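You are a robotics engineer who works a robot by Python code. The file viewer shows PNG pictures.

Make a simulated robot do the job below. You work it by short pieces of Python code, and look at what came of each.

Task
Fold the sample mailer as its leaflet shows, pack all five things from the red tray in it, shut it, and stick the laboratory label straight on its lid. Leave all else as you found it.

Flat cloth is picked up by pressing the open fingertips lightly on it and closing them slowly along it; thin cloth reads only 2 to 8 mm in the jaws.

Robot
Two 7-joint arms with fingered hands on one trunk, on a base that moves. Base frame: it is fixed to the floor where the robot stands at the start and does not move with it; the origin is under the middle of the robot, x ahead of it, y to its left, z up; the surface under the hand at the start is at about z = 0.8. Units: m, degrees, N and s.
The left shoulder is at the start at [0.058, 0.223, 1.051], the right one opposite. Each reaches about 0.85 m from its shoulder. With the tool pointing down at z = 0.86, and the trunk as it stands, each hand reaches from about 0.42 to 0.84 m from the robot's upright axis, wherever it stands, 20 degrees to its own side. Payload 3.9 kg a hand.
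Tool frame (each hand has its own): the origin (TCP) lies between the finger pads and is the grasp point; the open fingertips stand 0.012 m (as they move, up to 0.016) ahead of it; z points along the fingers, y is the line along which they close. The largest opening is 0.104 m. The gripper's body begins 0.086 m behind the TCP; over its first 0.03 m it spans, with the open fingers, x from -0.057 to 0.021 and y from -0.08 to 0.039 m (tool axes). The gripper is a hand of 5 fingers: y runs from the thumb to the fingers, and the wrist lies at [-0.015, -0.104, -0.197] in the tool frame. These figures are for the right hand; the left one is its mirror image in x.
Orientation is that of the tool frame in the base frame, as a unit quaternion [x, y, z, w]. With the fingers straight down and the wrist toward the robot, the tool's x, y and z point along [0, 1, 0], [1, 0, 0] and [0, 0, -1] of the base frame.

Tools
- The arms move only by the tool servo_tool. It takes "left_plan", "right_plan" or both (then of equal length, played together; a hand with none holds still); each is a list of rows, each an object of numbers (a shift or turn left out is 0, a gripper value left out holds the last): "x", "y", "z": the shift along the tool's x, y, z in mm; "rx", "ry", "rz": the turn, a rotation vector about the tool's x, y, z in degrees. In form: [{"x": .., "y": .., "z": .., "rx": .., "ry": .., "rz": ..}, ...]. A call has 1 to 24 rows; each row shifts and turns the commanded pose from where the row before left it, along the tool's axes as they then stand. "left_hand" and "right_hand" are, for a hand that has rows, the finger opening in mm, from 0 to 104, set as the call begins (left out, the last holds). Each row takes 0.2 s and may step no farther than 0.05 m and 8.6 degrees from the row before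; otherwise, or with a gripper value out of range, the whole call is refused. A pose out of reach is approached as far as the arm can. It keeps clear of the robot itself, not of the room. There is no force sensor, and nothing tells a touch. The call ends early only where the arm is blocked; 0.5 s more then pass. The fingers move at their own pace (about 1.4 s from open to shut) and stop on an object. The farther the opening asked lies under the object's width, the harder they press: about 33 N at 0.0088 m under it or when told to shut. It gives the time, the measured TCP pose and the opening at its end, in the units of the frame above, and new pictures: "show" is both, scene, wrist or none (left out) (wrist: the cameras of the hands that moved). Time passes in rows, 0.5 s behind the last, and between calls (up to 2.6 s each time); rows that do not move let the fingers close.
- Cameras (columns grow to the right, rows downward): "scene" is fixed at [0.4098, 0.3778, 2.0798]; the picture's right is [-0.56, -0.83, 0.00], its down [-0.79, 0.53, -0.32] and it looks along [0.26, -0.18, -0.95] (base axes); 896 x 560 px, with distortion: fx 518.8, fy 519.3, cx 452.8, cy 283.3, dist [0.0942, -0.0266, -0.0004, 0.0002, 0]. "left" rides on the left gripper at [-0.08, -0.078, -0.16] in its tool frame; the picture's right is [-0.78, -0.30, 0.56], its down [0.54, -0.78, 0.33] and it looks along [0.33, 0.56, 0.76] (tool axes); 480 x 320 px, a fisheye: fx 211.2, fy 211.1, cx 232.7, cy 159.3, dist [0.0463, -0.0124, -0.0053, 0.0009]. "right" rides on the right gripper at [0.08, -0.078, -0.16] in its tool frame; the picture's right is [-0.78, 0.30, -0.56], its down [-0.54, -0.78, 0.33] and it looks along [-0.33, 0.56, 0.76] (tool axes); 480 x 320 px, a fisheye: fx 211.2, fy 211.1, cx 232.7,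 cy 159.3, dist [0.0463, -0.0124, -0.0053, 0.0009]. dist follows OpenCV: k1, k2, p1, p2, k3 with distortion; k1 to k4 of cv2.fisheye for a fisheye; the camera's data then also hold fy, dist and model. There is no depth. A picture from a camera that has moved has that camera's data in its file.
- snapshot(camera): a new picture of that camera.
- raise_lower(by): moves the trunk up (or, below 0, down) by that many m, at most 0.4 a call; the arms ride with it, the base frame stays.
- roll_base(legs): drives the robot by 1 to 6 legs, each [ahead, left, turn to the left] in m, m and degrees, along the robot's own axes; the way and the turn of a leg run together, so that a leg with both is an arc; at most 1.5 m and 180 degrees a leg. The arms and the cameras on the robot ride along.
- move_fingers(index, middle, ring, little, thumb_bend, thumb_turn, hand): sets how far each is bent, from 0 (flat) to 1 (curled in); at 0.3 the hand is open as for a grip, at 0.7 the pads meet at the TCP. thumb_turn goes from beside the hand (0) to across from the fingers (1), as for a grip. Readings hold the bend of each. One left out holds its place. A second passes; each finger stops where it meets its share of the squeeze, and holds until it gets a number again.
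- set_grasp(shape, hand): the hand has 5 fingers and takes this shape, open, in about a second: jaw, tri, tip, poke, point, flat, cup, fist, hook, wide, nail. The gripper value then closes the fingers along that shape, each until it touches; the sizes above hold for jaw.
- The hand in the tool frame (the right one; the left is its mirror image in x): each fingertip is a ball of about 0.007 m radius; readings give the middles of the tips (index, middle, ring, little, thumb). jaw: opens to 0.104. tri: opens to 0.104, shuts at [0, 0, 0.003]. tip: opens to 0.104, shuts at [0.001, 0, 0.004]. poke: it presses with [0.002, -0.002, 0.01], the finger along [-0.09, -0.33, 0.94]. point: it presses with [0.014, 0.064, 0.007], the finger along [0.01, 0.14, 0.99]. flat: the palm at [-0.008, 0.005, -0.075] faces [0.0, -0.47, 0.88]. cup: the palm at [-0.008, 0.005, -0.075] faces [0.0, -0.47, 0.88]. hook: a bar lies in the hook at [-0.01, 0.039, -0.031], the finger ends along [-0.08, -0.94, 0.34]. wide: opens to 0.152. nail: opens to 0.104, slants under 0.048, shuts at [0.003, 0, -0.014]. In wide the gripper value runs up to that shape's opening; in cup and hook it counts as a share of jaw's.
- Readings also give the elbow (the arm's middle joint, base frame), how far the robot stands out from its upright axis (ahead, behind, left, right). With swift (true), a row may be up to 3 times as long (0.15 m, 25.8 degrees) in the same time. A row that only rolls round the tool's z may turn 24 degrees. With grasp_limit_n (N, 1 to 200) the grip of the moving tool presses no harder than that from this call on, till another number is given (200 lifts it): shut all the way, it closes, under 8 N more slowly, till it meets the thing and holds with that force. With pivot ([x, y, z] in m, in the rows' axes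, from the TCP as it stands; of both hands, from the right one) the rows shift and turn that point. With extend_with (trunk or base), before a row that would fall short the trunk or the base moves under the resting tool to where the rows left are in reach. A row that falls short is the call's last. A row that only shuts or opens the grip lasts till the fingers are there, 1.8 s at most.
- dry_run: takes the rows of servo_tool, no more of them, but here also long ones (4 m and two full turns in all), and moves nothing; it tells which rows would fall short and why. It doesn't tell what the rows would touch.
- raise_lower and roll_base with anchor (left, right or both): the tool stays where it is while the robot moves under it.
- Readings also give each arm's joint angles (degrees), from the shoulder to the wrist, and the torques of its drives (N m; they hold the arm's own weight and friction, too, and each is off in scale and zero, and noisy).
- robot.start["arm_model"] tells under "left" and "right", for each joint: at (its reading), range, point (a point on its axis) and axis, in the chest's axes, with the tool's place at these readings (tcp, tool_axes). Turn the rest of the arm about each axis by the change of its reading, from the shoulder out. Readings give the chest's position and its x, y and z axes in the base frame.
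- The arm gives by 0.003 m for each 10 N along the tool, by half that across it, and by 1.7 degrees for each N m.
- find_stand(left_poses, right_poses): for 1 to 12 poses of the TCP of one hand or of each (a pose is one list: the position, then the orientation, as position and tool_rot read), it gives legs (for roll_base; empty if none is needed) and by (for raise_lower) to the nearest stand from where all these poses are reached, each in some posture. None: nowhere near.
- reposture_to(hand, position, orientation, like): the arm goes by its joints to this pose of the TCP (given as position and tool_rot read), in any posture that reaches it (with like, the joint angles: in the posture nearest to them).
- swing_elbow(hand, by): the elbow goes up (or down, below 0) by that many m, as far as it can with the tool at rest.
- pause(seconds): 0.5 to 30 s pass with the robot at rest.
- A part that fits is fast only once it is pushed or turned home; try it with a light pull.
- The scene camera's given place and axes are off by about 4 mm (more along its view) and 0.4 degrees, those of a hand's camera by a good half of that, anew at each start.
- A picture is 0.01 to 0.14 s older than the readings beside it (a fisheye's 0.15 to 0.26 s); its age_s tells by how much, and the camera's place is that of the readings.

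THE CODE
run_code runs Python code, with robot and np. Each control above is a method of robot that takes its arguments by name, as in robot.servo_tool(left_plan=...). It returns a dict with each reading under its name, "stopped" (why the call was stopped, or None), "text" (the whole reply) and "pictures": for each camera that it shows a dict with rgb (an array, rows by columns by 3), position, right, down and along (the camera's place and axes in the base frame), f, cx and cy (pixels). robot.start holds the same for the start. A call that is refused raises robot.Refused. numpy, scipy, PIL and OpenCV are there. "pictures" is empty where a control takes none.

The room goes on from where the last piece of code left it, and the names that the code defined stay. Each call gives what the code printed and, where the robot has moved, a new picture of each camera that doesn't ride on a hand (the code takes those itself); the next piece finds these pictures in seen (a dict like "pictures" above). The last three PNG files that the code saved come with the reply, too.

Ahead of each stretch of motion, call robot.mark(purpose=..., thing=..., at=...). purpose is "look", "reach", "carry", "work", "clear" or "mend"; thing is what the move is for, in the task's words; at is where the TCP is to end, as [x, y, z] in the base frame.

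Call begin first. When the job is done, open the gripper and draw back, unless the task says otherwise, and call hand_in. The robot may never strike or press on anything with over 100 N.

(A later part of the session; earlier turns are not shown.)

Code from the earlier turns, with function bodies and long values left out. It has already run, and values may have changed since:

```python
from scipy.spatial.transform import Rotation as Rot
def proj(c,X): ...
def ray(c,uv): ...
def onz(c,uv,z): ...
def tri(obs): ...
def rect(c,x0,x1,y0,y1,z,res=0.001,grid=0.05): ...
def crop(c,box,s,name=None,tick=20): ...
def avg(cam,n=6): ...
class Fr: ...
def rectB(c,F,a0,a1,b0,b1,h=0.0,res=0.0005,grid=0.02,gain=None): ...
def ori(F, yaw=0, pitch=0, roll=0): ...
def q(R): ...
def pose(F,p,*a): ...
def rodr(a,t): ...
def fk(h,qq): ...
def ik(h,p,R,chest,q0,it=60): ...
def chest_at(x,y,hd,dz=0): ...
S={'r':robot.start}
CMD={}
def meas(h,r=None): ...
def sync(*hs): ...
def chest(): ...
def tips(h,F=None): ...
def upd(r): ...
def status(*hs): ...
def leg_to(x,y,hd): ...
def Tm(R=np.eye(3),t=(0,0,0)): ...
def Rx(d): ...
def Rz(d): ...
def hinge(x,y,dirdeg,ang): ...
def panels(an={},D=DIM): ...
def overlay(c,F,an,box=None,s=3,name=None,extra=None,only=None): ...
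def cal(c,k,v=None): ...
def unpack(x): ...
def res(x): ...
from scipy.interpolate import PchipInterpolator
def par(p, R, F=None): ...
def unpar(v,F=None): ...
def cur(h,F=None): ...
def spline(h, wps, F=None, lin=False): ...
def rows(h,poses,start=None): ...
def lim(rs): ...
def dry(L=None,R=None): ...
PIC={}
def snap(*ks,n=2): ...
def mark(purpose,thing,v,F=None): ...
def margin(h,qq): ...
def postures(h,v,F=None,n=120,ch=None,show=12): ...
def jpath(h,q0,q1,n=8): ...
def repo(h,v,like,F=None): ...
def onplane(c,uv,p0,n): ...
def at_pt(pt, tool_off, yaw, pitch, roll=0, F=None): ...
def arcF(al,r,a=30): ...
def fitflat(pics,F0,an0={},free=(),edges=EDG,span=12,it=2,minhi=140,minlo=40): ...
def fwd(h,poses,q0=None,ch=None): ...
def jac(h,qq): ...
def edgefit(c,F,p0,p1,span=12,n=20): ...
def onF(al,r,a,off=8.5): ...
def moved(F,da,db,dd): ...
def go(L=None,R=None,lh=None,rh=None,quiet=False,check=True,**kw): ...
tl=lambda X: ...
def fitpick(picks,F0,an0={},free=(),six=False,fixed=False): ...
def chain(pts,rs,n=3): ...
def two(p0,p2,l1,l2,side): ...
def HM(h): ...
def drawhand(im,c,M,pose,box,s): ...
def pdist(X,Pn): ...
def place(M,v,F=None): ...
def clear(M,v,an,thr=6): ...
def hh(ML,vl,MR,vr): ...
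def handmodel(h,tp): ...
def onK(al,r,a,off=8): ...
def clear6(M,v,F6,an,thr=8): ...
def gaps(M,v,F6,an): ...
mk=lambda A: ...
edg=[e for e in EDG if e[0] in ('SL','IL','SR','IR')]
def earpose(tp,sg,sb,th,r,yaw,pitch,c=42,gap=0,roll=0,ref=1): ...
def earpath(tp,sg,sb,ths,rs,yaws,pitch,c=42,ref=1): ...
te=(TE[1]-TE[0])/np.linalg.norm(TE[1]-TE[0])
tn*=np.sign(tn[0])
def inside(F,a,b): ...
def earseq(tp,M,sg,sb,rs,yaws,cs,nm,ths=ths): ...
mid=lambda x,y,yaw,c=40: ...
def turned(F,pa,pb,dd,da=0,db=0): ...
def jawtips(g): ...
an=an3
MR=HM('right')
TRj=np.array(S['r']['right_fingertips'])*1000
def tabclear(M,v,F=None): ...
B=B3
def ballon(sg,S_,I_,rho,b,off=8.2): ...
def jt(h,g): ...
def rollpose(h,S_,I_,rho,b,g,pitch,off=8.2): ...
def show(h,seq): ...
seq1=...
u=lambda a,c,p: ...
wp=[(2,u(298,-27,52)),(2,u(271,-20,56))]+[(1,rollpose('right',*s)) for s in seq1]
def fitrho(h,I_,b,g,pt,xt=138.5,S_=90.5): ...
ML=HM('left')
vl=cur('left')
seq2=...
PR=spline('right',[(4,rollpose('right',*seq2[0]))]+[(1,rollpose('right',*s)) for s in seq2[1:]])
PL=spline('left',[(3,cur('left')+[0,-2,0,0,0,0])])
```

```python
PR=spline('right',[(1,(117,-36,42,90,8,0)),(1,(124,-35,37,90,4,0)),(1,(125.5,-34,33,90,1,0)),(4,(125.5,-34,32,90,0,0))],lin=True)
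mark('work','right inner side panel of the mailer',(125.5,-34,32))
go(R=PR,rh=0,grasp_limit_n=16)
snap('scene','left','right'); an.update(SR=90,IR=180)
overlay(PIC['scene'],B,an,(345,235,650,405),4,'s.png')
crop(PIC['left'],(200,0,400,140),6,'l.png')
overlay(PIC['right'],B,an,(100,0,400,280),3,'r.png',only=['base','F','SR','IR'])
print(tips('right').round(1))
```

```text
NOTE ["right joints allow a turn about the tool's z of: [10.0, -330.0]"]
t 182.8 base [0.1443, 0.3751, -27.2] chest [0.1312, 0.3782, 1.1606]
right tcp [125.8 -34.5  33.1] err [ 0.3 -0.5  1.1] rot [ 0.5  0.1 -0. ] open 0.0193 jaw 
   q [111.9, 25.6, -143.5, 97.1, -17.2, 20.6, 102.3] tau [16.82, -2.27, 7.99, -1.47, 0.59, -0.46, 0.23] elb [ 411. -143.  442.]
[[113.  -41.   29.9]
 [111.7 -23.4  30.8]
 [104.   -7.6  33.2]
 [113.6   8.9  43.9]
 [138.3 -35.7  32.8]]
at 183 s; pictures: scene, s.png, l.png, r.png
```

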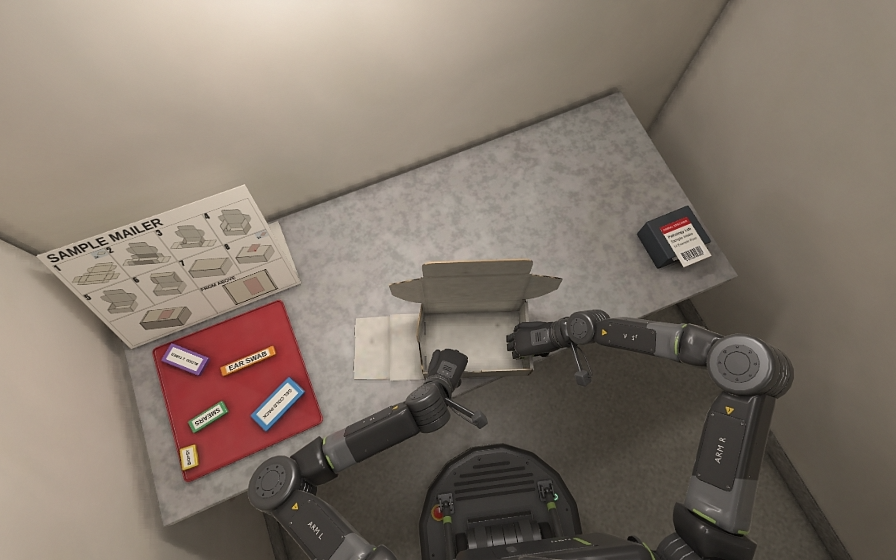

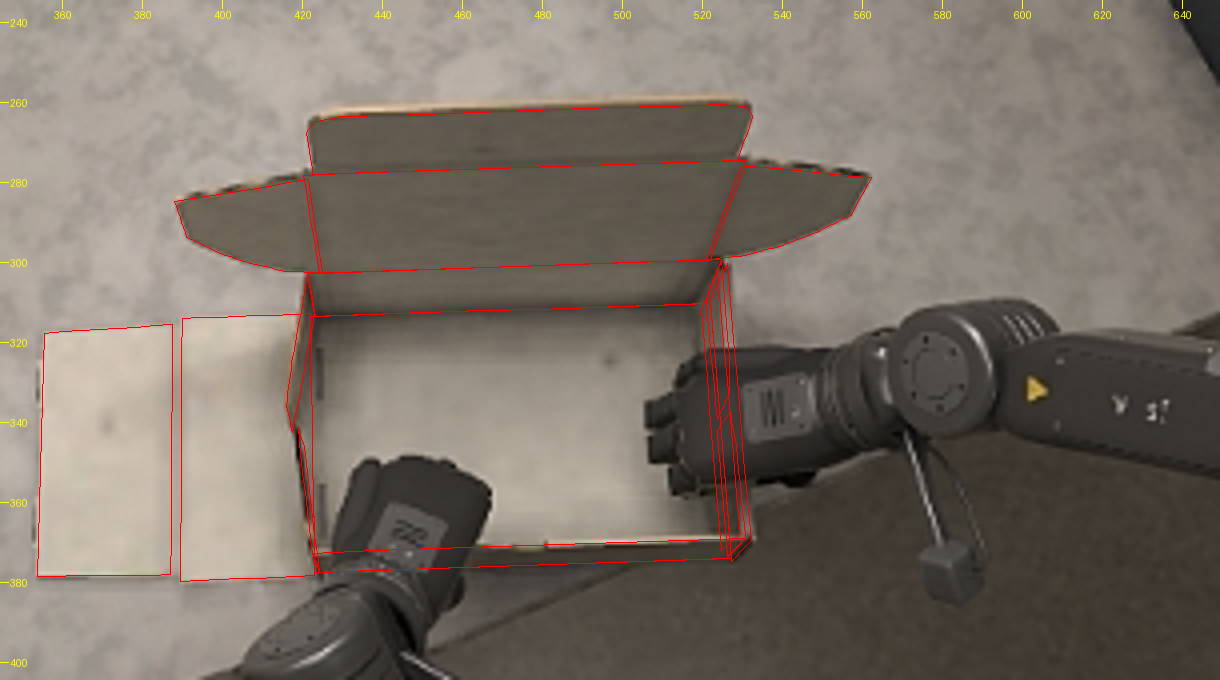

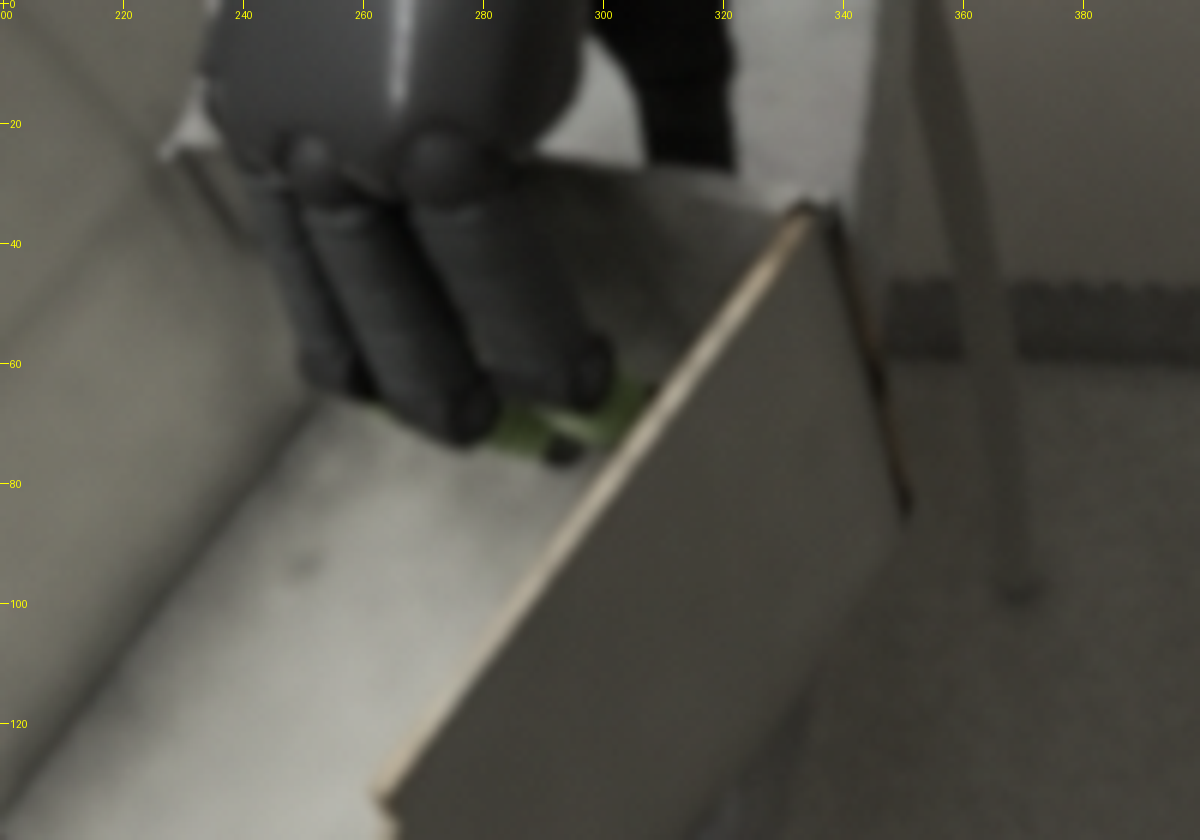

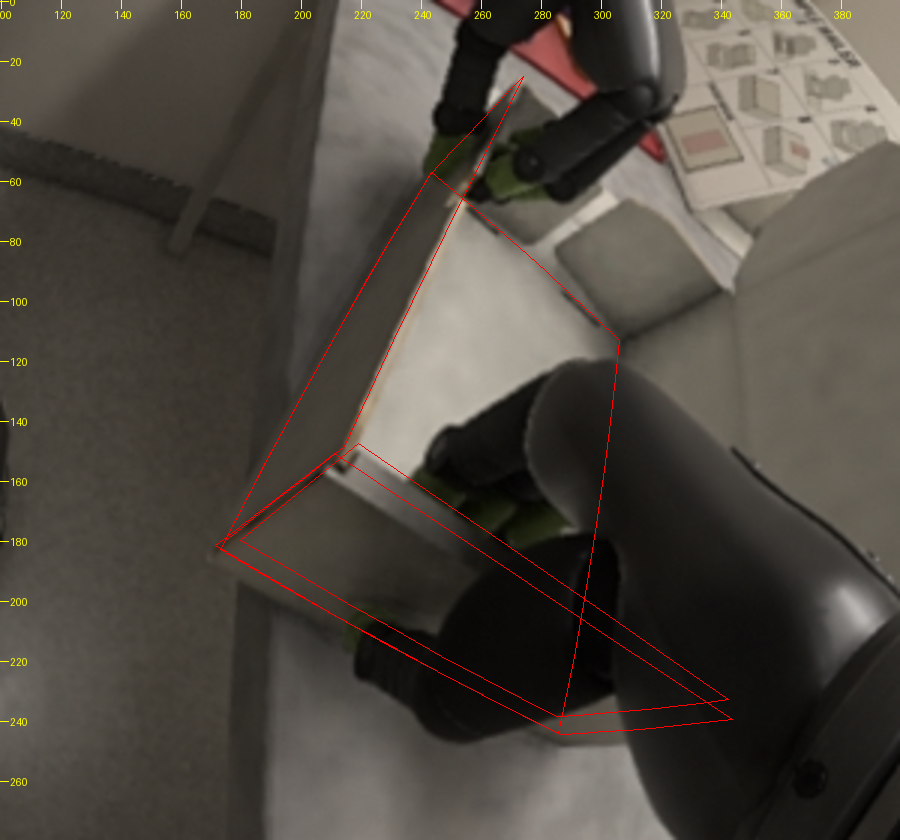

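```python
go(R=[CMD['right']]*3,rh=0,grasp_limit_n=200)
print(tips('right').round(1))
snap('left','right')
crop(PIC['left'],(200,0,400,140),6,'l.png')
```

```text
NOTE ["right joints allow a turn about the tool's z of: [10.0, -330.0]"]
t 184.5 base [0.1444, 0.3752, -27.2] chest [0.1308, 0.3777, 1.1605]
right tcp [127.5 -34.2  32.3] err [ 2.  -0.2  0.3] rot [ 0.5 -0.  -0.1] open 0.0101 jaw 
   q [111.9, 25.7, -143.6, 97.1, -17.3, 20.8, 102.2] tau [16.54, -2.69, 9.53, -0.82, 0.84, -0.73, 0.25] elb [ 412. -143.  439.]
[[117.8 -40.5  30.1]
 [117.9 -23.9  29. ]
 [114.1  -7.   33.9]
 [117.5   8.7  45.3]
 [136.6 -35.1  31.5]]
at 185 s; pictures: scene, l.png
```

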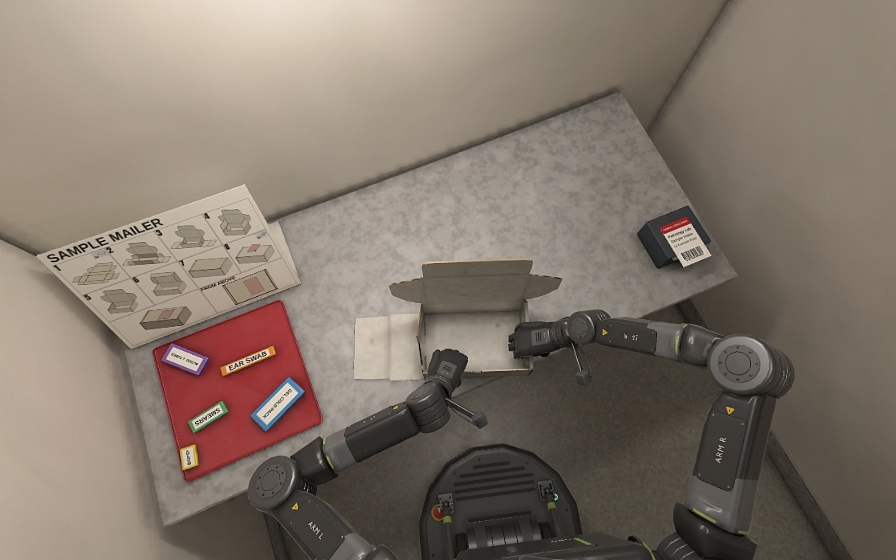

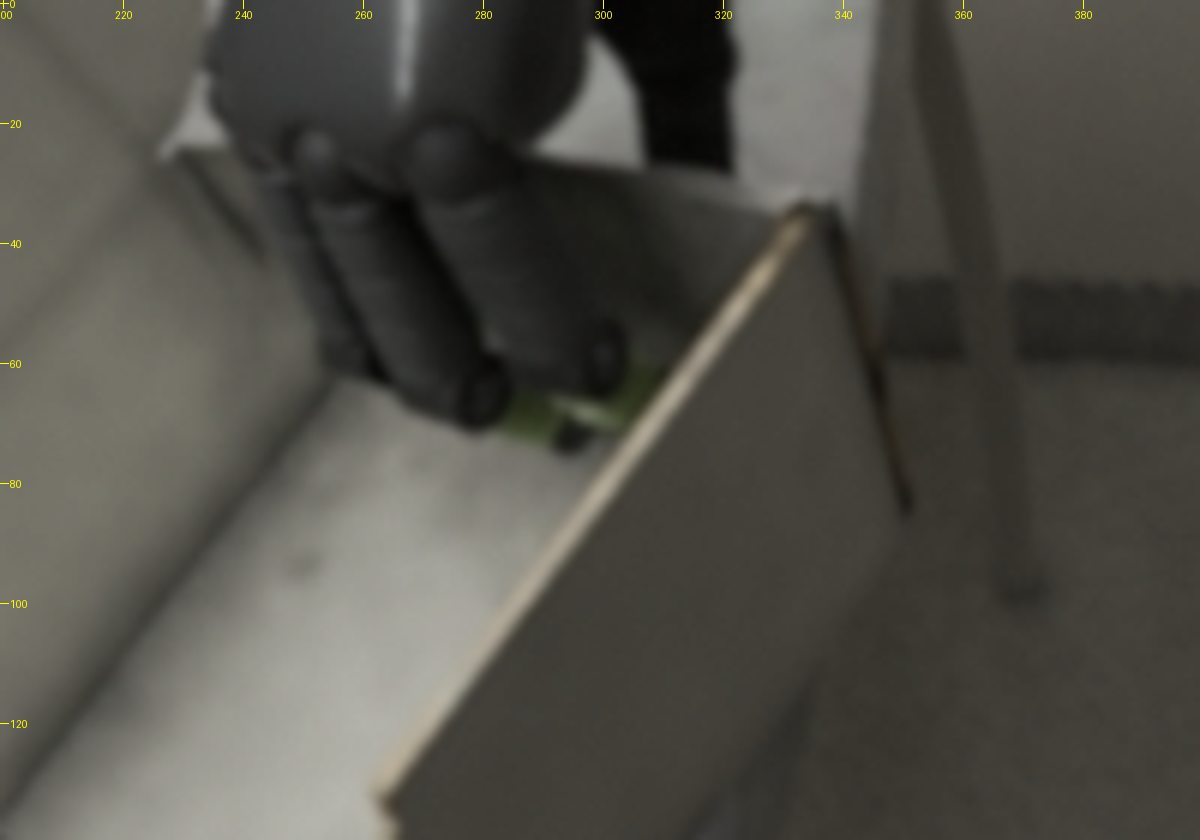

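```python
def dE(F): return -11.33-F.deg
print('edge dir',np.degrees(np.arctan2(tn[1],tn[0])),'delta',dE(B))
Bt=turned(B,35,-57,36)
# put the left fingertip spot 38 mm outside of the edge
d=-38-inside(Bt,-268,-52); Bt=Fr(Bt.o[0]+tn[0]*d/1000,Bt.o[1]+tn[1]*d/1000,Bt.deg,Bt.o[2]); print(d)
for nm,ab in dict(centre=(0,0),corner=(-300,-77),floorFL=(-128,-81),floorFR=(128,-81),press=(50,5),tip=(-268,-56),ring=(-270,-39),little=(-285,-24),roll=(-125,-35)).items(): print(nm,round(inside(Bt,*ab)))
vl=cur('left'); vr=cur('right'); vl[2]=57; vr[0]=127; vr[2]=33.5
piv=np.array([35,-57,0])/1000
def Fmix(f):
    deg=B.deg+(Bt.deg-B.deg)*f; p=B.w(piv)*(1-f)+Bt.w(piv)*f; F=Fr(0,0,deg,0); o=p-F.w(piv); return Fr(o[0],o[1],deg,o[2])
fs=np.r_[0,0,(1-np.cos(np.linspace(0,np.pi,11)[1:]))/2]
PL=[unpar(vl+[0,0,0,-6*f,0,0],Fmix(f)) for f in fs]; PL[0]=unpar(vl-[0,0,5,0,0,0])
PR=[unpar(vr+[0,0,0,-6*f,0,0],Fmix(f)) for f in fs]
ql=fwd('left',PL); qr=fwd('right',PR); dry(L=PL,R=PR)
B0_=B; B=Bt
seqL=[(2,2,50,-56,104,56),(20,17,50,-54,104,52),(45,22,50,-42,104,45),(91,42,50,-25,104,45),(90.5,94,45,-25,56,31),(90.5,131,63,-25,56,12)]
fwd('left',[unpar(v) for v in [(-80,-100,110,-40,5,0),(-200,-130,90,-60,25,0),(-330,-100,0,-80,45,0)]]+[unpar(rollpose('left',*s)) for s in seqL]+[unpar((-125,-35,32,-90,0,0))],ql)
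fwd('right',[unpar(v) for v in [(125,-34,100,80,3,0),(55,0,90,50,10,0),(50,5,0,45,10,0)]],qr)
B=B0_
```

```text
edge dir -11.333104838026676 delta 21.01698997233263
1.6479641999620114
centre 82
corner -70
floorFL -30
floorFR 36
press 99
tip -42
ring -26
little -15
roll 15
[(0, 20), (0, 19), (0, 19), (0, 18), (0, 17), (0, 15), (0, 14), (0, 13), (0, 13), (0, 13), (0, 11), (0, 10)] [  52.   31.  -73.  131.   21. -105.   81.] elb [-310. -271.  174.]
[(0, 4), (0, 4), (0, 4), (0, 5), (0, 7), (0, 9), (0, 11), (0, 13), (0, 14), (0, 15), (0, 16), (0, 16)] [  99.   15. -131.   64.  -20.   57.   80.] elb [ 349. -118.  381.]
left 12 (np.float64(8.2), np.float64(4.6))
   every row is in reach
left fingertips at the last pose, as now bent (base frame): [[0.512, 0.257, 0.854], [0.513, 0.275, 0.858], [0.515, 0.291, 0.861], [0.525, 0.303, 0.872], [0.501, 0.263, 0.858]]
right 12 (np.float64(9.5), np.float64(4.6))
   every row is in reach
right fingertips at the last pose, as now bent (base frame): [[0.558, 0.104, 0.833], [0.574, 0.104, 0.832], [0.591, 0.107, 0.836], [0.607, 0.103, 0.848], [0.562, 0.086, 0.834]]
[(9, 1), (65, 1), (0, 1), (81, 1), (31, 1), (0, 1), (0, 1), (0, 1), (0, 1), (0, 1)] [-55. 146.  16. 124. -33. -10. 131.] elb [-385.   -1.  488.]
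[(0, 17), (0, 15), (0, 16)] [  96.   17. -131.   82.  -12.   12.  103.] elb [ 258. -296.  364.]
at 185 s; pictures: scene
```

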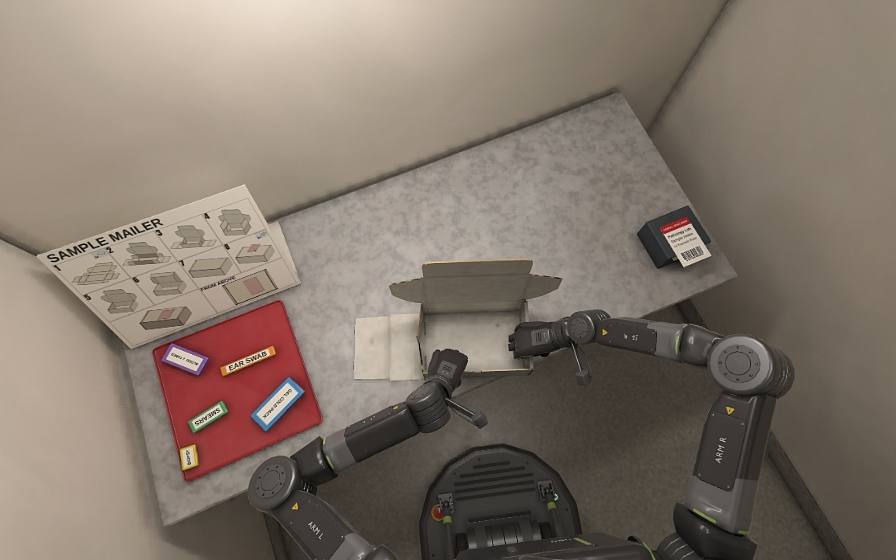

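```python
def path(v0,wps,F=None):
    V=[np.array(v0,float)];T=[0]
    for n,v in wps: V.append(np.array(list(v)+[0]*(6-len(v)),float)); T.append(T[-1]+n)
    return PchipInterpolator(T,np.array(V))(np.arange(1,T[-1]+1))
B0_=B; B=Bt
X=path(vl+[0,0,0,-6,0,0],[(2,(-50,-78,108,-34,3)),(4,(-120,-30,125,-60,22)),(4,(-250,-20,85,-84,42)),(3,(-365,-50,5,-88,48)),(2,(-372,-67,-62,-88,50)),(4,rollpose('left',*seqL[0]))]+[(3,rollpose('left',*s)) for s in seqL[1:]]+[(3,(-125,-35,32,-90,0,0))])
for dz in (0,0.05,0.1):
    cp,cR=chest(); ch=(cp+[0,0,dz],cR); print(dz)
    q1=fwd('left',PL,ch=ch); fwd('left',[unpar(x) for x in X],q1,ch=ch); fwd('right',PR,ch=ch)
B=B0_
```

```text
0
[(0, 20), (0, 19), (0, 19), (0, 18), (0, 17), (0, 15), (0, 14), (0, 13), (0, 13), (0, 13), (0, 11), (0, 10)] [  52.   31.  -73.  131.   21. -105.   81.] elb [-370.  -29.  174.]
[(0, 7), (0, 8), (0, 5), (0, 1), (10, 1), (9, 1), (0, 2), (0, 8), (0, 1), (0, 1), (0, 1), (12, 1), (28, 1), (50, 1), (67, 1), (71, 1), (77, 1), (81, 1), (81, 1), (70, 1), (50, 1), (31, 1), (12, 1), (0, 1), (0, 1), (0, 1), (0, 1), (0, 2), (0, 2), (0, 2), (0, 1), (0, 1), (0, 1), (0, 1), (0, 1), (0, 1), (0, 1)] [-55. 146.  16. 124. -34. -10. 132.] elb [-385.   -1.  489.]
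[(0, 4), (0, 4), (0, 4), (0, 5), (0, 7), (0, 9), (0, 11), (0, 13), (0, 14), (0, 15), (0, 16), (0, 16)] [  99.   15. -131.   64.  -20.   57.   80.] elb [ 253. -292.  381.]
0.05
[(0, 24), (0, 23), (0, 23), (0, 22), (0, 21), (0, 19), (0, 18), (0, 17), (0, 17), (0, 17), (0, 17), (0, 16)] [ 45.  31. -74. 127.  13. -99.  79.] elb [-387.  -52.  196.]
[(0, 14), (0, 11), (0, 8), (0, 5), (0, 4), (0, 4), (0, 7), (0, 14), (0, 1), (1, 1), (18, 1), (37, 1), (57, 1), (217, 1), (186, 1), (185, 1), (186, 1), (169, 1), (156, 1), (18, 1), (21, 1), (26, 1), (34, 1), (42, 1), (46, 1), (39, 1), (24, 1), (13, 1), (7, 1), (1, 1), (0, 3), (0, 6), (0, 1), (0, 1), (0, 1), (0, 1), (0, 1)] [ 106.   48. -146.  119.   31.  -13.   53.] elb [-440.   15.  444.]
[(0, 5), (0, 5), (0, 6), (0, 7), (0, 8), (0, 10), (0, 12), (0, 14), (0, 15), (0, 16), (0, 16), (0, 17)] [  92.   14. -130.   59.  -21.   56.   77.] elb [ 246. -286.  393.]
0.1
[(0, 30), (0, 29), (0, 29), (0, 28), (0, 26), (0, 25), (0, 24), (0, 23), (0, 23), (0, 23), (0, 23), (0, 23)] [ 38.  31. -74. 121.   6. -91.  78.] elb [-400.  -75.  223.]
[(0, 19), (0, 15), (0, 13), (0, 10), (0, 9), (0, 10), (0, 14), (0, 21), (0, 30), (0, 37), (0, 36), (0, 36), (0, 33), (0, 28), (0, 24), (0, 23), (0, 24), (0, 25), (0, 26), (0, 29), (0, 34), (0, 38), (0, 38), (0, 36), (0, 36), (0, 40), (0, 38), (0, 38), (0, 37), (0, 35), (0, 33), (0, 32), (0, 28), (0, 20), (0, 16), (0, 14), (0, 12)] [  17.   46.  -38.  113. -123.   57.  160.] elb [-515. -121.  234.]
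[(0, 8), (0, 8), (0, 8), (0, 9), (0, 10), (0, 12), (0, 14), (0, 15), (0, 16), (0, 17), (0, 18), (0, 18)] [  85.   11. -129.   51.  -23.   56.   73.] elb [ 233. -280.  402.]
at 185 s; pictures: none, as the robot has not moved
```

```python
def chest_at(du,dn,dth,dz):
    cp,cR=chest(); x,y,hd=S['r']['robot x, y, heading']; Rz=Rot.from_euler('z',dth,degrees=True).as_matrix(); o=np.array([x,y,0])
    return Rz@(cp-o)+o+np.r_[du*te+dn*tn,dz],Rz@cR
def run_ik(h,poses,ch,q0=None):
    qq=np.array(S['r'][h+'_joint angles']) if q0 is None else q0; em=0; mm=999; jump=0; E=[]
    for i,(p,R_) in enumerate(poses):
        q2,e,el,wr=ik(h,p,R_,ch,qq); em=max(em,e); mm=min(mm,margin(h,q2)); E.append(el)
        if i: jump=max(jump,abs(q2-qq).max())
        qq=q2
    return round(em*1000),round(mm),round(jump),qq.round().astype(int).tolist(),np.array(E)
X2=path(vl+[0,0,0,-6,0,0],[(2,(-50,-80,108,-34,3)),(4,(-130,-70,120,-58,22)),(4,(-260,-70,70,-80,42)),(3,(-365,-70,-5,-88,48)),(2,(-372,-67,-62,-88,50))])
B0_=B; B=Bt
PLx=[unpar(x) for x in X2]+[unpar(x) for x in X[15:]]
PRx=[unpar(v) for v in [(125,-34,100,80,3,0),(55,0,90,50,10,0),(50,5,0,45,10,0)]]
B=B0_
for du,dn,dth,dz in [(0,0,20,0),(0,0,20,.05),(.1,0,15,0),(.1,-.03,20,0),(.15,-.03,25,0),(.15,-.03,15,0),(.12,-.05,20,0),(.1,-.02,20,.05),(.18,0,25,0)]:
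    ch=chest_at(du,dn,dth,dz); a=run_ik('left',PL+PLx,ch); b=run_ik('right',PR+PRx,ch)
    print((du,dn,dth,dz),a[:4],round(a[4][:,1].max(),2),b[:4],round(b[4][:,1].min(),2))
```

```text
(0, 0, 20, 0) (0, 1, 49, [115, 17, -146, 107, -18, 4, 115]) 0.89 (0, 3, 40, [103, 42, -140, 102, -56, -1, 146]) -0.15
(0, 0, 20, 0.05) (0, 1, 21, [107, 16, -146, 103, 2, 1, 92]) 0.88 (0, 1, 40, [91, 42, -133, 96, -53, -1, 137]) -0.15
(0.1, 0, 15, 0) (0, 1, 32, [101, 54, -126, 113, -76, 27, 149]) 0.81 (1, 1, 51, [106, 14, -146, 95, -48, -11, 157]) -0.2
(0.1, -0.03, 20, 0) (0, 1, 81, [65, 48, -76, 102, 90, -55, -34]) 0.81 (0, 1, 47, [105, 20, -146, 93, -55, -9, 163]) -0.19
(0.15, -0.03, 25, 0) (146, 1, 91, [76, 3, -43, 3, 81, -91, -93]) 0.76 (17, 1, 48, [105, 18, -146, 94, -28, -12, 141]) -0.21
(0.15, -0.03, 15, 0) (162, 1, 88, [72, 62, -87, 104, 101, -47, -43]) 0.77 (0, 1, 40, [102, 8, -141, 84, -46, -5, 157]) -0.19
(0.12, -0.05, 20, 0) (0, 1, 65, [66, 48, -76, 96, 95, -55, -40]) 0.79 (0, 1, 41, [101, 19, -140, 87, -51, -3, 158]) -0.18
(0.1, -0.02, 20, 0.05) (0, 1, 42, [106, 32, -146, 99, -17, 13, 97]) 0.79 (5, 1, 54, [98, 18, -146, 89, -53, -12, 158]) -0.19
(0.18, 0, 25, 0) (37, 1, 54, [69, 54, -81, 101, 101, -54, -48]) 0.74 (1, 1, 48, [106, 14, -146, 98, 163, 18, -46]) -0.24
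at 185 s; pictures: none, as the robot has not moved
```

```python
B0_=B; B=Bt
PA=[unpar(x) for x in X]
B=B0_
def drun(h,poses):
    idx=np.unique(np.linspace(0,len(poses)-1,min(24,len(poses))).round().astype(int))
    t=robot.dry_run(**{h+'_plan':rows(h,[poses[i] for i in idx])})['text']; print([l for l in t.split('\n') if 'fingertips' not in l])
drun('left',[PL[6],PL[-1]]+PA)
drun('left',[PL[6],PL[-1]]+PLx)
drun('right',[PR[6],PR[-1]]+PRx)
```

```text
['left hand would fall short: row 5, 6, 7, 8, 9 (row 5: joint 4 at its end (1 is at the shoulder); short by 0.044 m and 15.0 degrees; another posture of the arm reaches the last pose; with extend_with the robot looks for a place from which the rows are in reach)']
['left hand would fall short: row 4, 5, 6, 7, 8, 9, 10, 11, 12, 13, 14, 15, 16, 17, 18, 19 (row 4: joint 4 at its end (1 is at the shoulder); short by 0.009 m and 3.0 degrees; another posture of the arm reaches the last pose; with extend_with the robot looks for a place from which the rows are in reach)']
['every row is in reach']
at 185 s; pictures: scene
```

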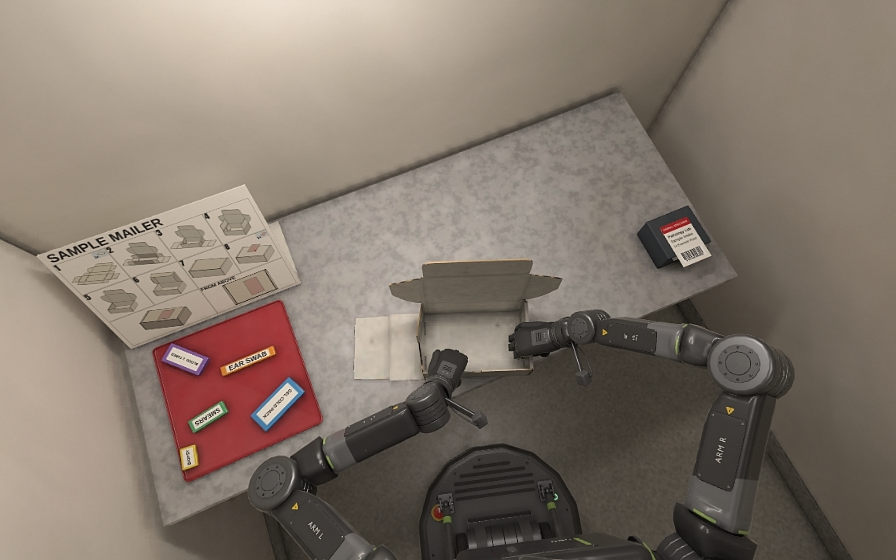

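```python
def drun_at(h,poses,du=0,dn=0,dth=0,dz=0):
    x,y,hd=S['r']['robot x, y, heading']; Rz=Rot.from_euler('z',dth,degrees=True).as_matrix(); o=np.array([x,y,0]); t=np.r_[du*te+dn*tn,dz]
    f=lambda p,R:(Rz.T@(p-o-t)+o,Rz.T@R)
    idx=np.unique(np.linspace(0,len(poses)-1,min(23,len(poses))).round().astype(int))
    ps=[f(*CMD[h])]+[f(*poses[i]) for i in idx]
    tx=robot.dry_run(**{h+'_plan':rows(h,ps)})['text']; return [l[:170] for l in tx.split('\n') if 'fingertips' not in l]
for c in [(0,0,0,.1),(0,0,20,0),(0,0,25,0),(0,-.03,20,0),(0,0,15,.06),(.06,-.04,20,0)]:
    print(c,drun_at('left',[PL[6],PL[-1]]+PA,*c),drun_at('left',[PL[6],PL[-1]]+PLx,*c),drun_at('right',[PR[6],PR[-1]]+PRx,*c))
```

```text
(0, 0, 0, 0.1) ['every row is in reach'] ['every row is in reach'] ['every row is in reach']
(0, 0, 20, 0) ['every row is in reach'] ['every row is in reach'] ['every row is in reach']
(0, 0, 25, 0) ['every row is in reach'] ['every row is in reach'] ['every row is in reach']
(0, -0.03, 20, 0) ['every row is in reach'] ['every row is in reach'] ['every row is in reach']
(0, 0, 15, 0.06) ['every row is in reach'] ['every row is in reach'] ['every row is in reach']
(0.06, -0.04, 20, 0) ['every row is in reach'] ['every row is in reach'] ['every row is in reach']
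at 185 s; pictures: scene
```

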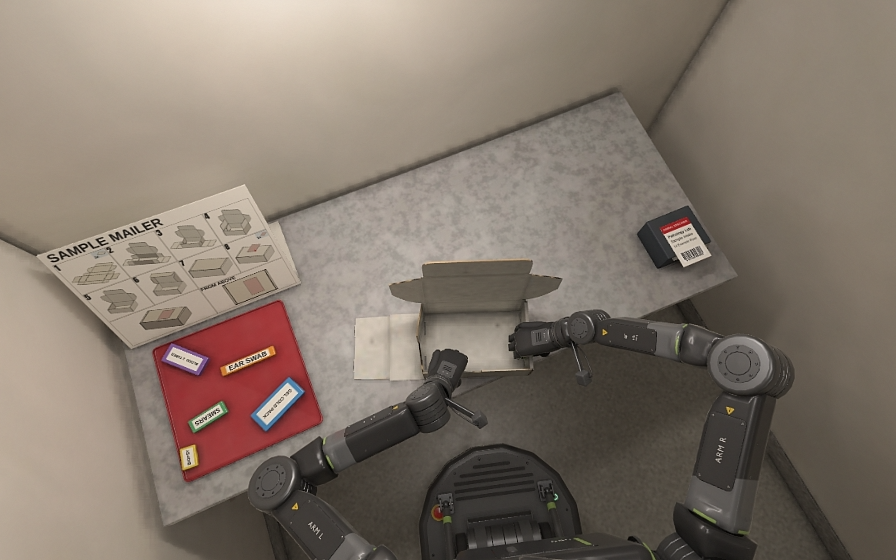

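```python
x,y,hd=S['r']['robot x, y, heading']; t=0.05*te-0.02*tn
mark('carry','mailer (turn its left side panel over the table edge)',vl,Bt)
r=upd(robot.roll_base(legs=[leg_to(x+t[0],y+t[1],hd+20)],anchor='both'))
status(); print(tips('left').round(),tips('right').round())
snap('scene')
overlay(PIC['scene'],B,an,(345,235,650,405),4,'s.png')
```

```text
t 188.1 base [0.1157, 0.3238, -7.1] chest [0.0999, 0.3251, 1.1597]
left tcp [-48.9 -81.   55. ] err [-0.9  1.2 11. ] rot [-0.8  0.2 -0.1] open 0.0 jaw 
   q [64.1, 30.4, -74.8, 108.6, 49.5, -63.3, 28.1] tau [5.83, -1.76, -0.23, 1.93, 0.86, -0.71, 0.11] elb [-320. -386.  223.]
right tcp [127.2 -35.   33.5] err [ 1.7 -1.   1.5] rot [ 0.2 -0.2 -0.4] open 0.0091 jaw 
   q [115.6, 47.9, -145.9, 112.2, -66.6, 13.6, 150.9] tau [14.77, -3.34, 8.75, -1.12, 0.19, -1.97, 0.26] elb [453. -72. 431.]
[[-40. -75.  51.]
 [-59. -75.  54.]
 [-74. -74.  57.]
 [-87. -63.  68.]
 [-45. -85.  54.]] [[118. -40.  32.]
 [118. -25.  30.]
 [116.  -7.  34.]
 [118.   9.  45.]
 [135. -36.  33.]]
at 188 s; pictures: scene, s.png
```

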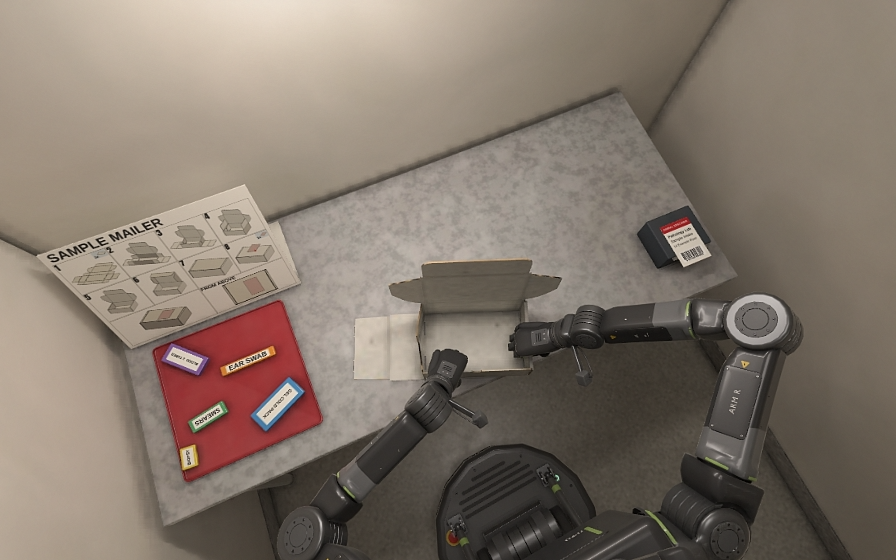

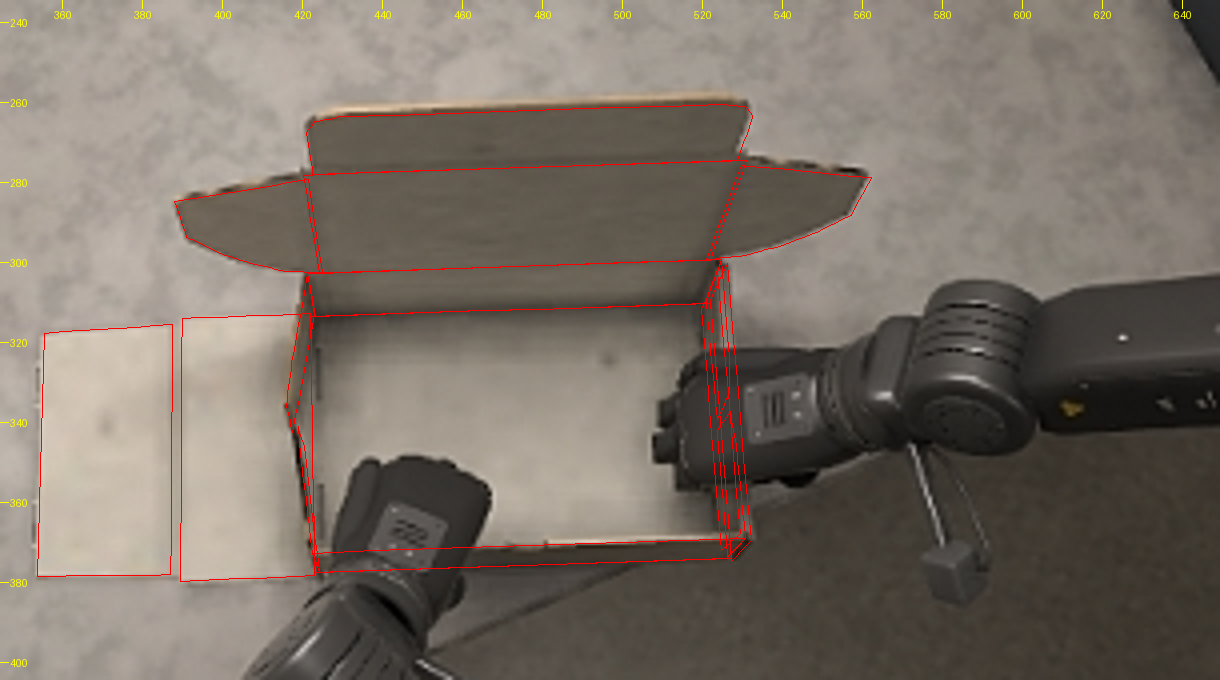

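```python
go(L=PL,R=PR)
Bold=B; B=Bt
status()
snap('scene','left','right')
B3,_=fitflat([PIC['scene']],B,an,edges=[e for e in edg if e[0]=='IL']+[('WL',4,5,.15,.85),('T',3,4,.1,.9)],span=8)
overlay(PIC['scene'],B,an,(345,235,600,435),5,'s.png')
overlay(PIC['left'],B,an,(120,0,440,260),3,'l.png')
overlay(PIC['right'],B,an,(100,0,400,280),3,'r.png')
```

```text
NOTE ["left joints allow a turn about the tool's z of: [230.0, -100.0]", "right joints allow a turn about the tool's z of: [40.0, -300.0]"]
t 190.9 base [0.1157, 0.3238, -7.1] chest [0.1024, 0.3259, 1.1582]
left tcp [ -20.7 -121.    58. ] err [-2.7  3.6  1. ] rot [-0.2  0.4 -0.1] open 0.0 jaw 
   q [58.5, 22.9, -75.3, 121.0, 26.8, -92.0, 66.4] tau [10.89, -4.23, 5.15, 5.77, 0.03, 0.68, 0.2] elb [-283. -372.  183.]
right tcp [94.4 17.5 33.7] err [-0.9  0.2  0.2] rot [ 0.2  0.2 -0.7] open 0.0081 jaw 
   q [94.8, 43.8, -115.7, 85.0, -46.5, 50.5, 102.7] tau [16.99, -1.37, 8.96, -1.37, 0.87, -1.35, 0.46] elb [418. -53. 356.]
t 190.9 base [0.1157, 0.3238, -7.1] chest [0.1024, 0.3259, 1.1582]
left tcp [-48.1 -77.6  58. ] err [-0.1  4.5  1. ] rot [-0.2  0.4 -0.1] open 0.0 jaw 
   q [58.5, 22.9, -75.3, 121.0, 26.8, -92.0, 66.4] tau [10.89, -4.23, 5.15, 5.77, 0.03, 0.68, 0.2] elb [-408. -127.  183.]
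right tcp [126.4 -33.3  33.7] err [-0.6  0.7  0.2] rot [ 0.2  0.2 -0.7] open 0.0081 jaw 
   q [94.8, 43.8, -115.7, 85.0, -46.5, 50.5, 102.7] tau [16.99, -1.37, 8.96, -1.37, 0.87, -1.35, 0.46] elb [ 347. -281.  356.]
fit [6] shift [  -2.6 -120.7    0. ] deg 2.85 {} med 0.04
at 191 s; pictures: scene, s.png, l.png, r.png
```

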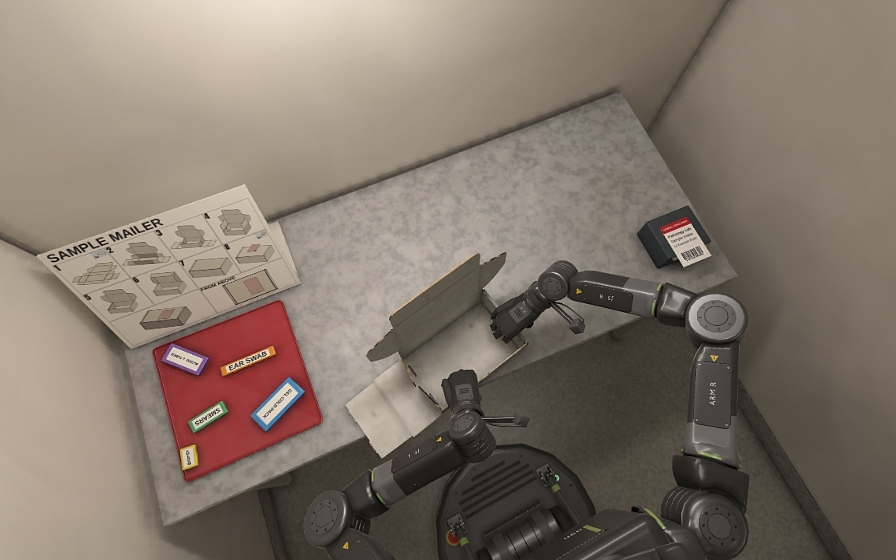

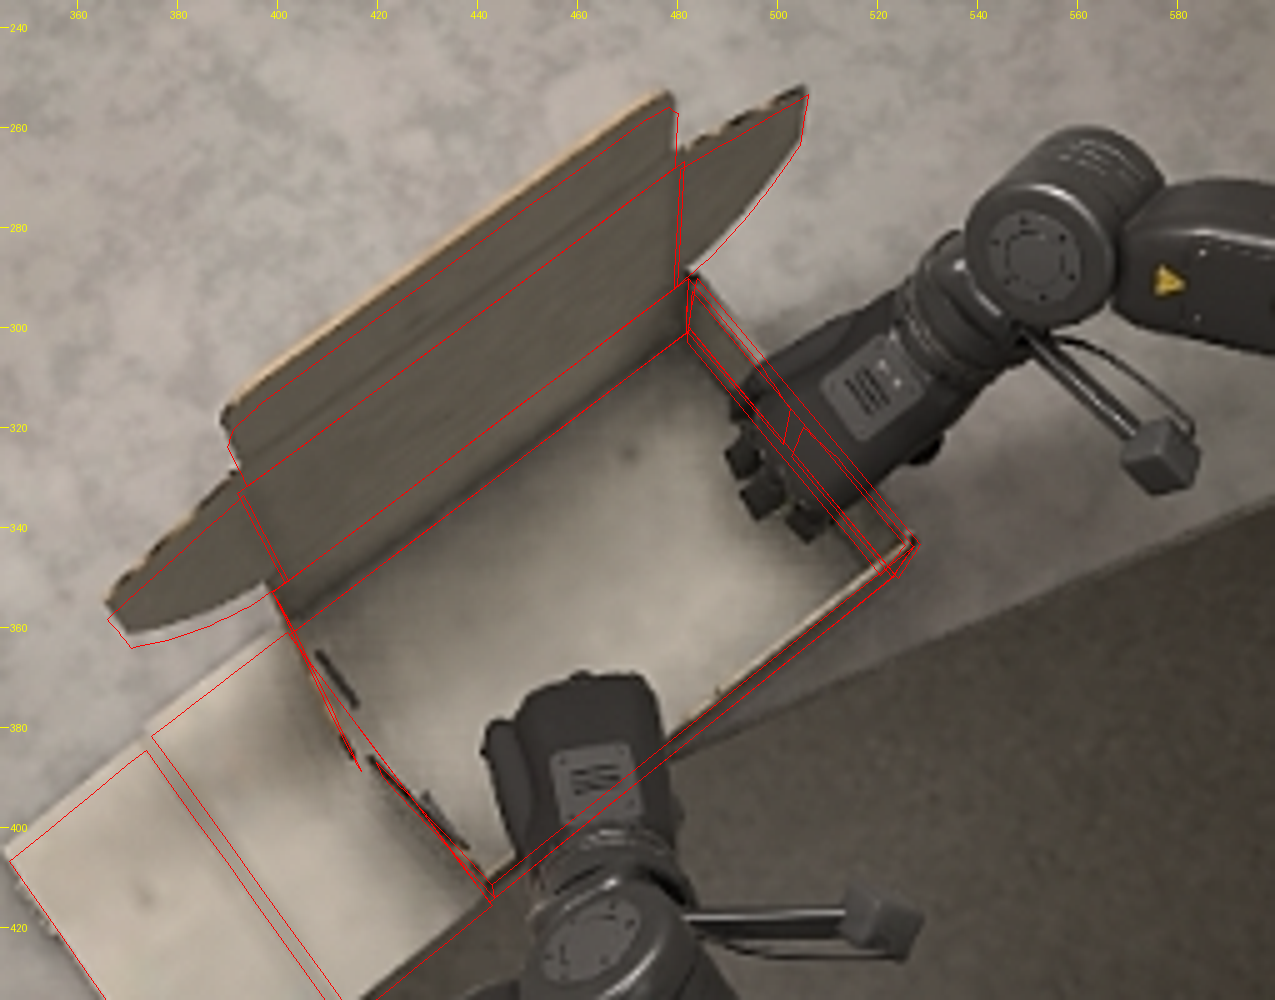

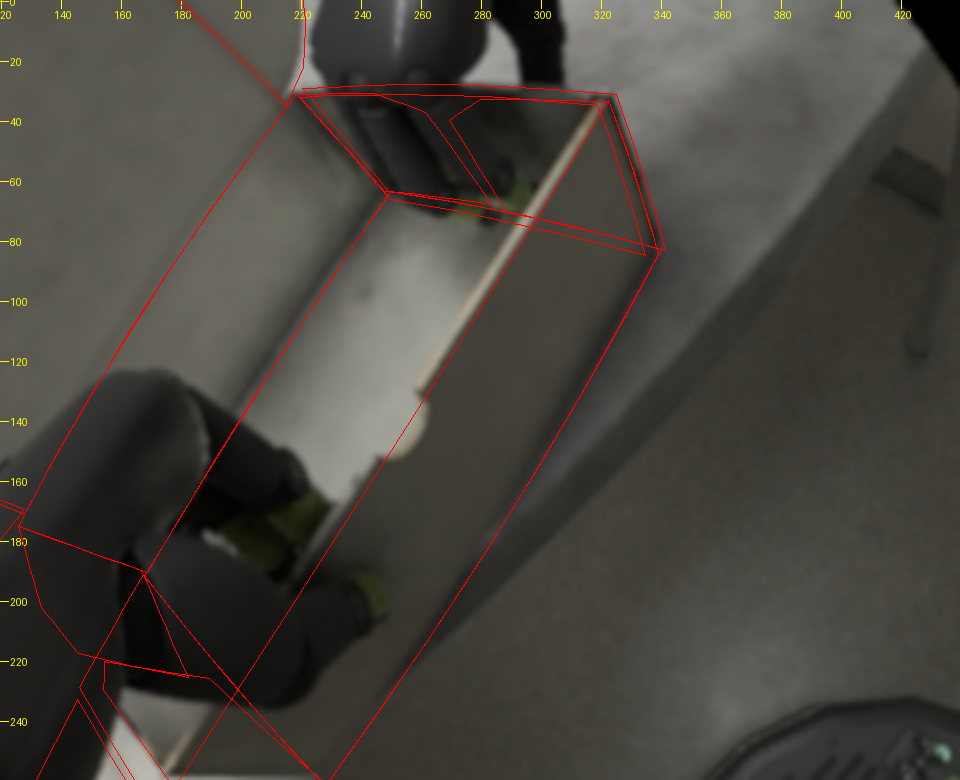

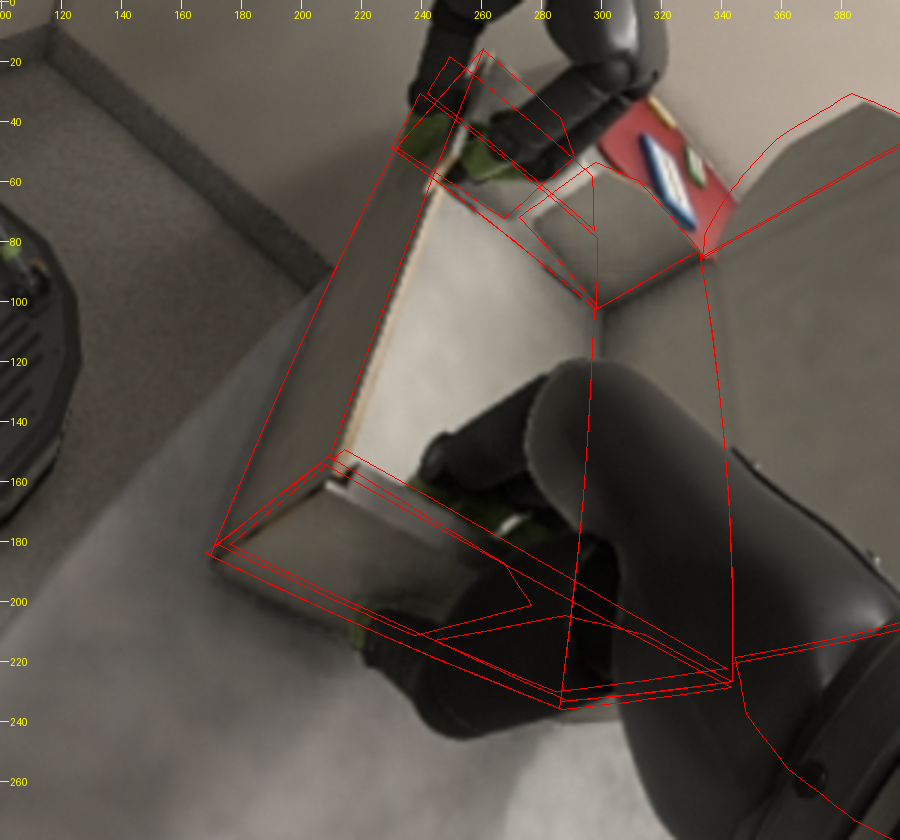

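```python
B=moved(Bt,0,3.5,-0.3)
vl=cur('left'); vr=cur('right'); print(vl.round(),vr.round())
PL=spline('left',[(2,vl+[0,2,0,0,0,0]),(3,(-50,-81,108,-34,3,0)),(3,(-105,-72,122,-52,16,0))])
PR=spline('right',[(2,vr),(3,(123,-34,104,82,2,0)),(3,(75,-8,106,62,8,0))])
ML=handmodel('left',jt('left',36)); MR=handmodel('right',jt('right',36))
for p,r in zip(PL,PR):
    v=par(*p); w=par(*r); print(v.round(),clear(ML,v,an,8),w.round(),clear(MR,w,an,8),hh(ML,v,MR,w))
mark('clear','right side wall and front wall of the mailer',(75,-8,106))
go(L=PL,R=PR,lh=36,rh=36)
snap('scene','left','right')
overlay(PIC['scene'],B,an,(345,235,600,465),4,'s.png')
crop(PIC['left'],(160,0,400,180),5,'l.png')
overlay(PIC['right'],B,an,(100,0,420,300),3,'r.png')
```

```text
[-48. -86.  57. -29.   0.   0.] [127. -37.  33.  84.   0.   0.]
[-48. -85.  57. -29.   0.   0.] [('f0', 'F', 8)] [127. -37.  33.  84.   0.   0.] [] (85, 'f0', 'f1')
[-48. -84.  57. -29.   0.   0.] [] [127. -37.  33.  84.   0.   0.] [] (84, 'f0', 'f1')
[-48. -83.  69. -30.   0.   0.] [] [127. -36.  51.  84.   0.   0.] [] (83, 'f0', 'f1')
[-49. -82.  92. -32.   2.   0.] [] [125. -35.  85.  83.   1.   0.] [] (81, 'f0', 'f1')
[-50. -81. 108. -34.   3.   0.] [] [123. -34. 104.  82.   2.   0.] [] (81, 'f0', 'f1')
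[-59. -79. 115. -38.   6.   0.] [] [115. -29. 105.  78.   3.   0.] [] (84, 'f0', 'f0')
[-79. -76. 120. -44.  10.   0.] [] [ 97. -20. 106.  71.   5.   0.] [] (94, 'f0', 'f0')
[-105.  -72.  122.  -52.   16.    0.] [] [ 75.  -8. 106.  62.   8.   0.] [] (106, 'f1', 'f0')
Traceback (most recent call last):
  File "code105", line 10, in <module>
    go(L=PL,R=PR,lh=36,rh=36)
    ~~^^^^^^^^^^^^^^^^^^^^^^^
  File "code39", line 7, in go
    pl[h]=list(ps)+[ps[-1]]*(n-len(ps)); a,b=lim(rows(h,pl[h])); assert a<=50 and b<=8.6,(h,a,b)
                                                                        ^^^^^^^^^^^^^^^^
AssertionError: ('left', np.float64(26.3), np.float64(9.6))
at 191 s; pictures: none, as the robot has not moved
```

```python
PL=spline('left',[(2,vl+[0,2,0,0,0,0]),(3,(-50,-81,108,-35,4,0)),(3,(-100,-72,122,-50,14,0))])
PR=spline('right',[(2,vr),(3,(123,-34,104,80,2,0)),(3,(78,-8,106,63,7,0))])
go(L=PL,R=PR,lh=36,rh=36)
snap('scene','left','right')
overlay(PIC['scene'],B,an,(345,235,600,465),4,'s.png')
crop(PIC['left'],(160,0,400,180),5,'l.png')
overlay(PIC['right'],B,an,(100,0,420,300),3,'r.png')
```

```text
NOTE ["left joints allow a turn about the tool's z of: [230.0, -110.0]", "right joints allow a turn about the tool's z of: [20.0, -330.0]"]
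t 193.2 base [0.1157, 0.3238, -7.1] chest [0.1035, 0.3269, 1.1596]
left tcp [-100.3  -70.2  124. ] err [-0.3  1.8  2. ] rot [-0.1  0.1  0.1] open 0.0364 jaw 
   q [58.9, 45.1, -68.1, 133.9, 35.1, -65.6, 46.1] tau [10.16, 0.45, 5.88, 3.41, -0.52, 0.45, 0.21] elb [-521. -159.  228.]
right tcp [ 78.5  -5.8 105.6] err [ 0.5  2.2 -0.4] rot [0.2 0.  0.1] open 0.0371 jaw 
   q [104.5, 44.5, -118.8, 95.5, -49.3, 32.9, 131.1] tau [16.58, -1.08, 8.7, -0.5, 0.36, -0.75, 0.12] elb [ 353. -286.  395.]
at 193 s; pictures: scene, s.png, l.png, r.png
```

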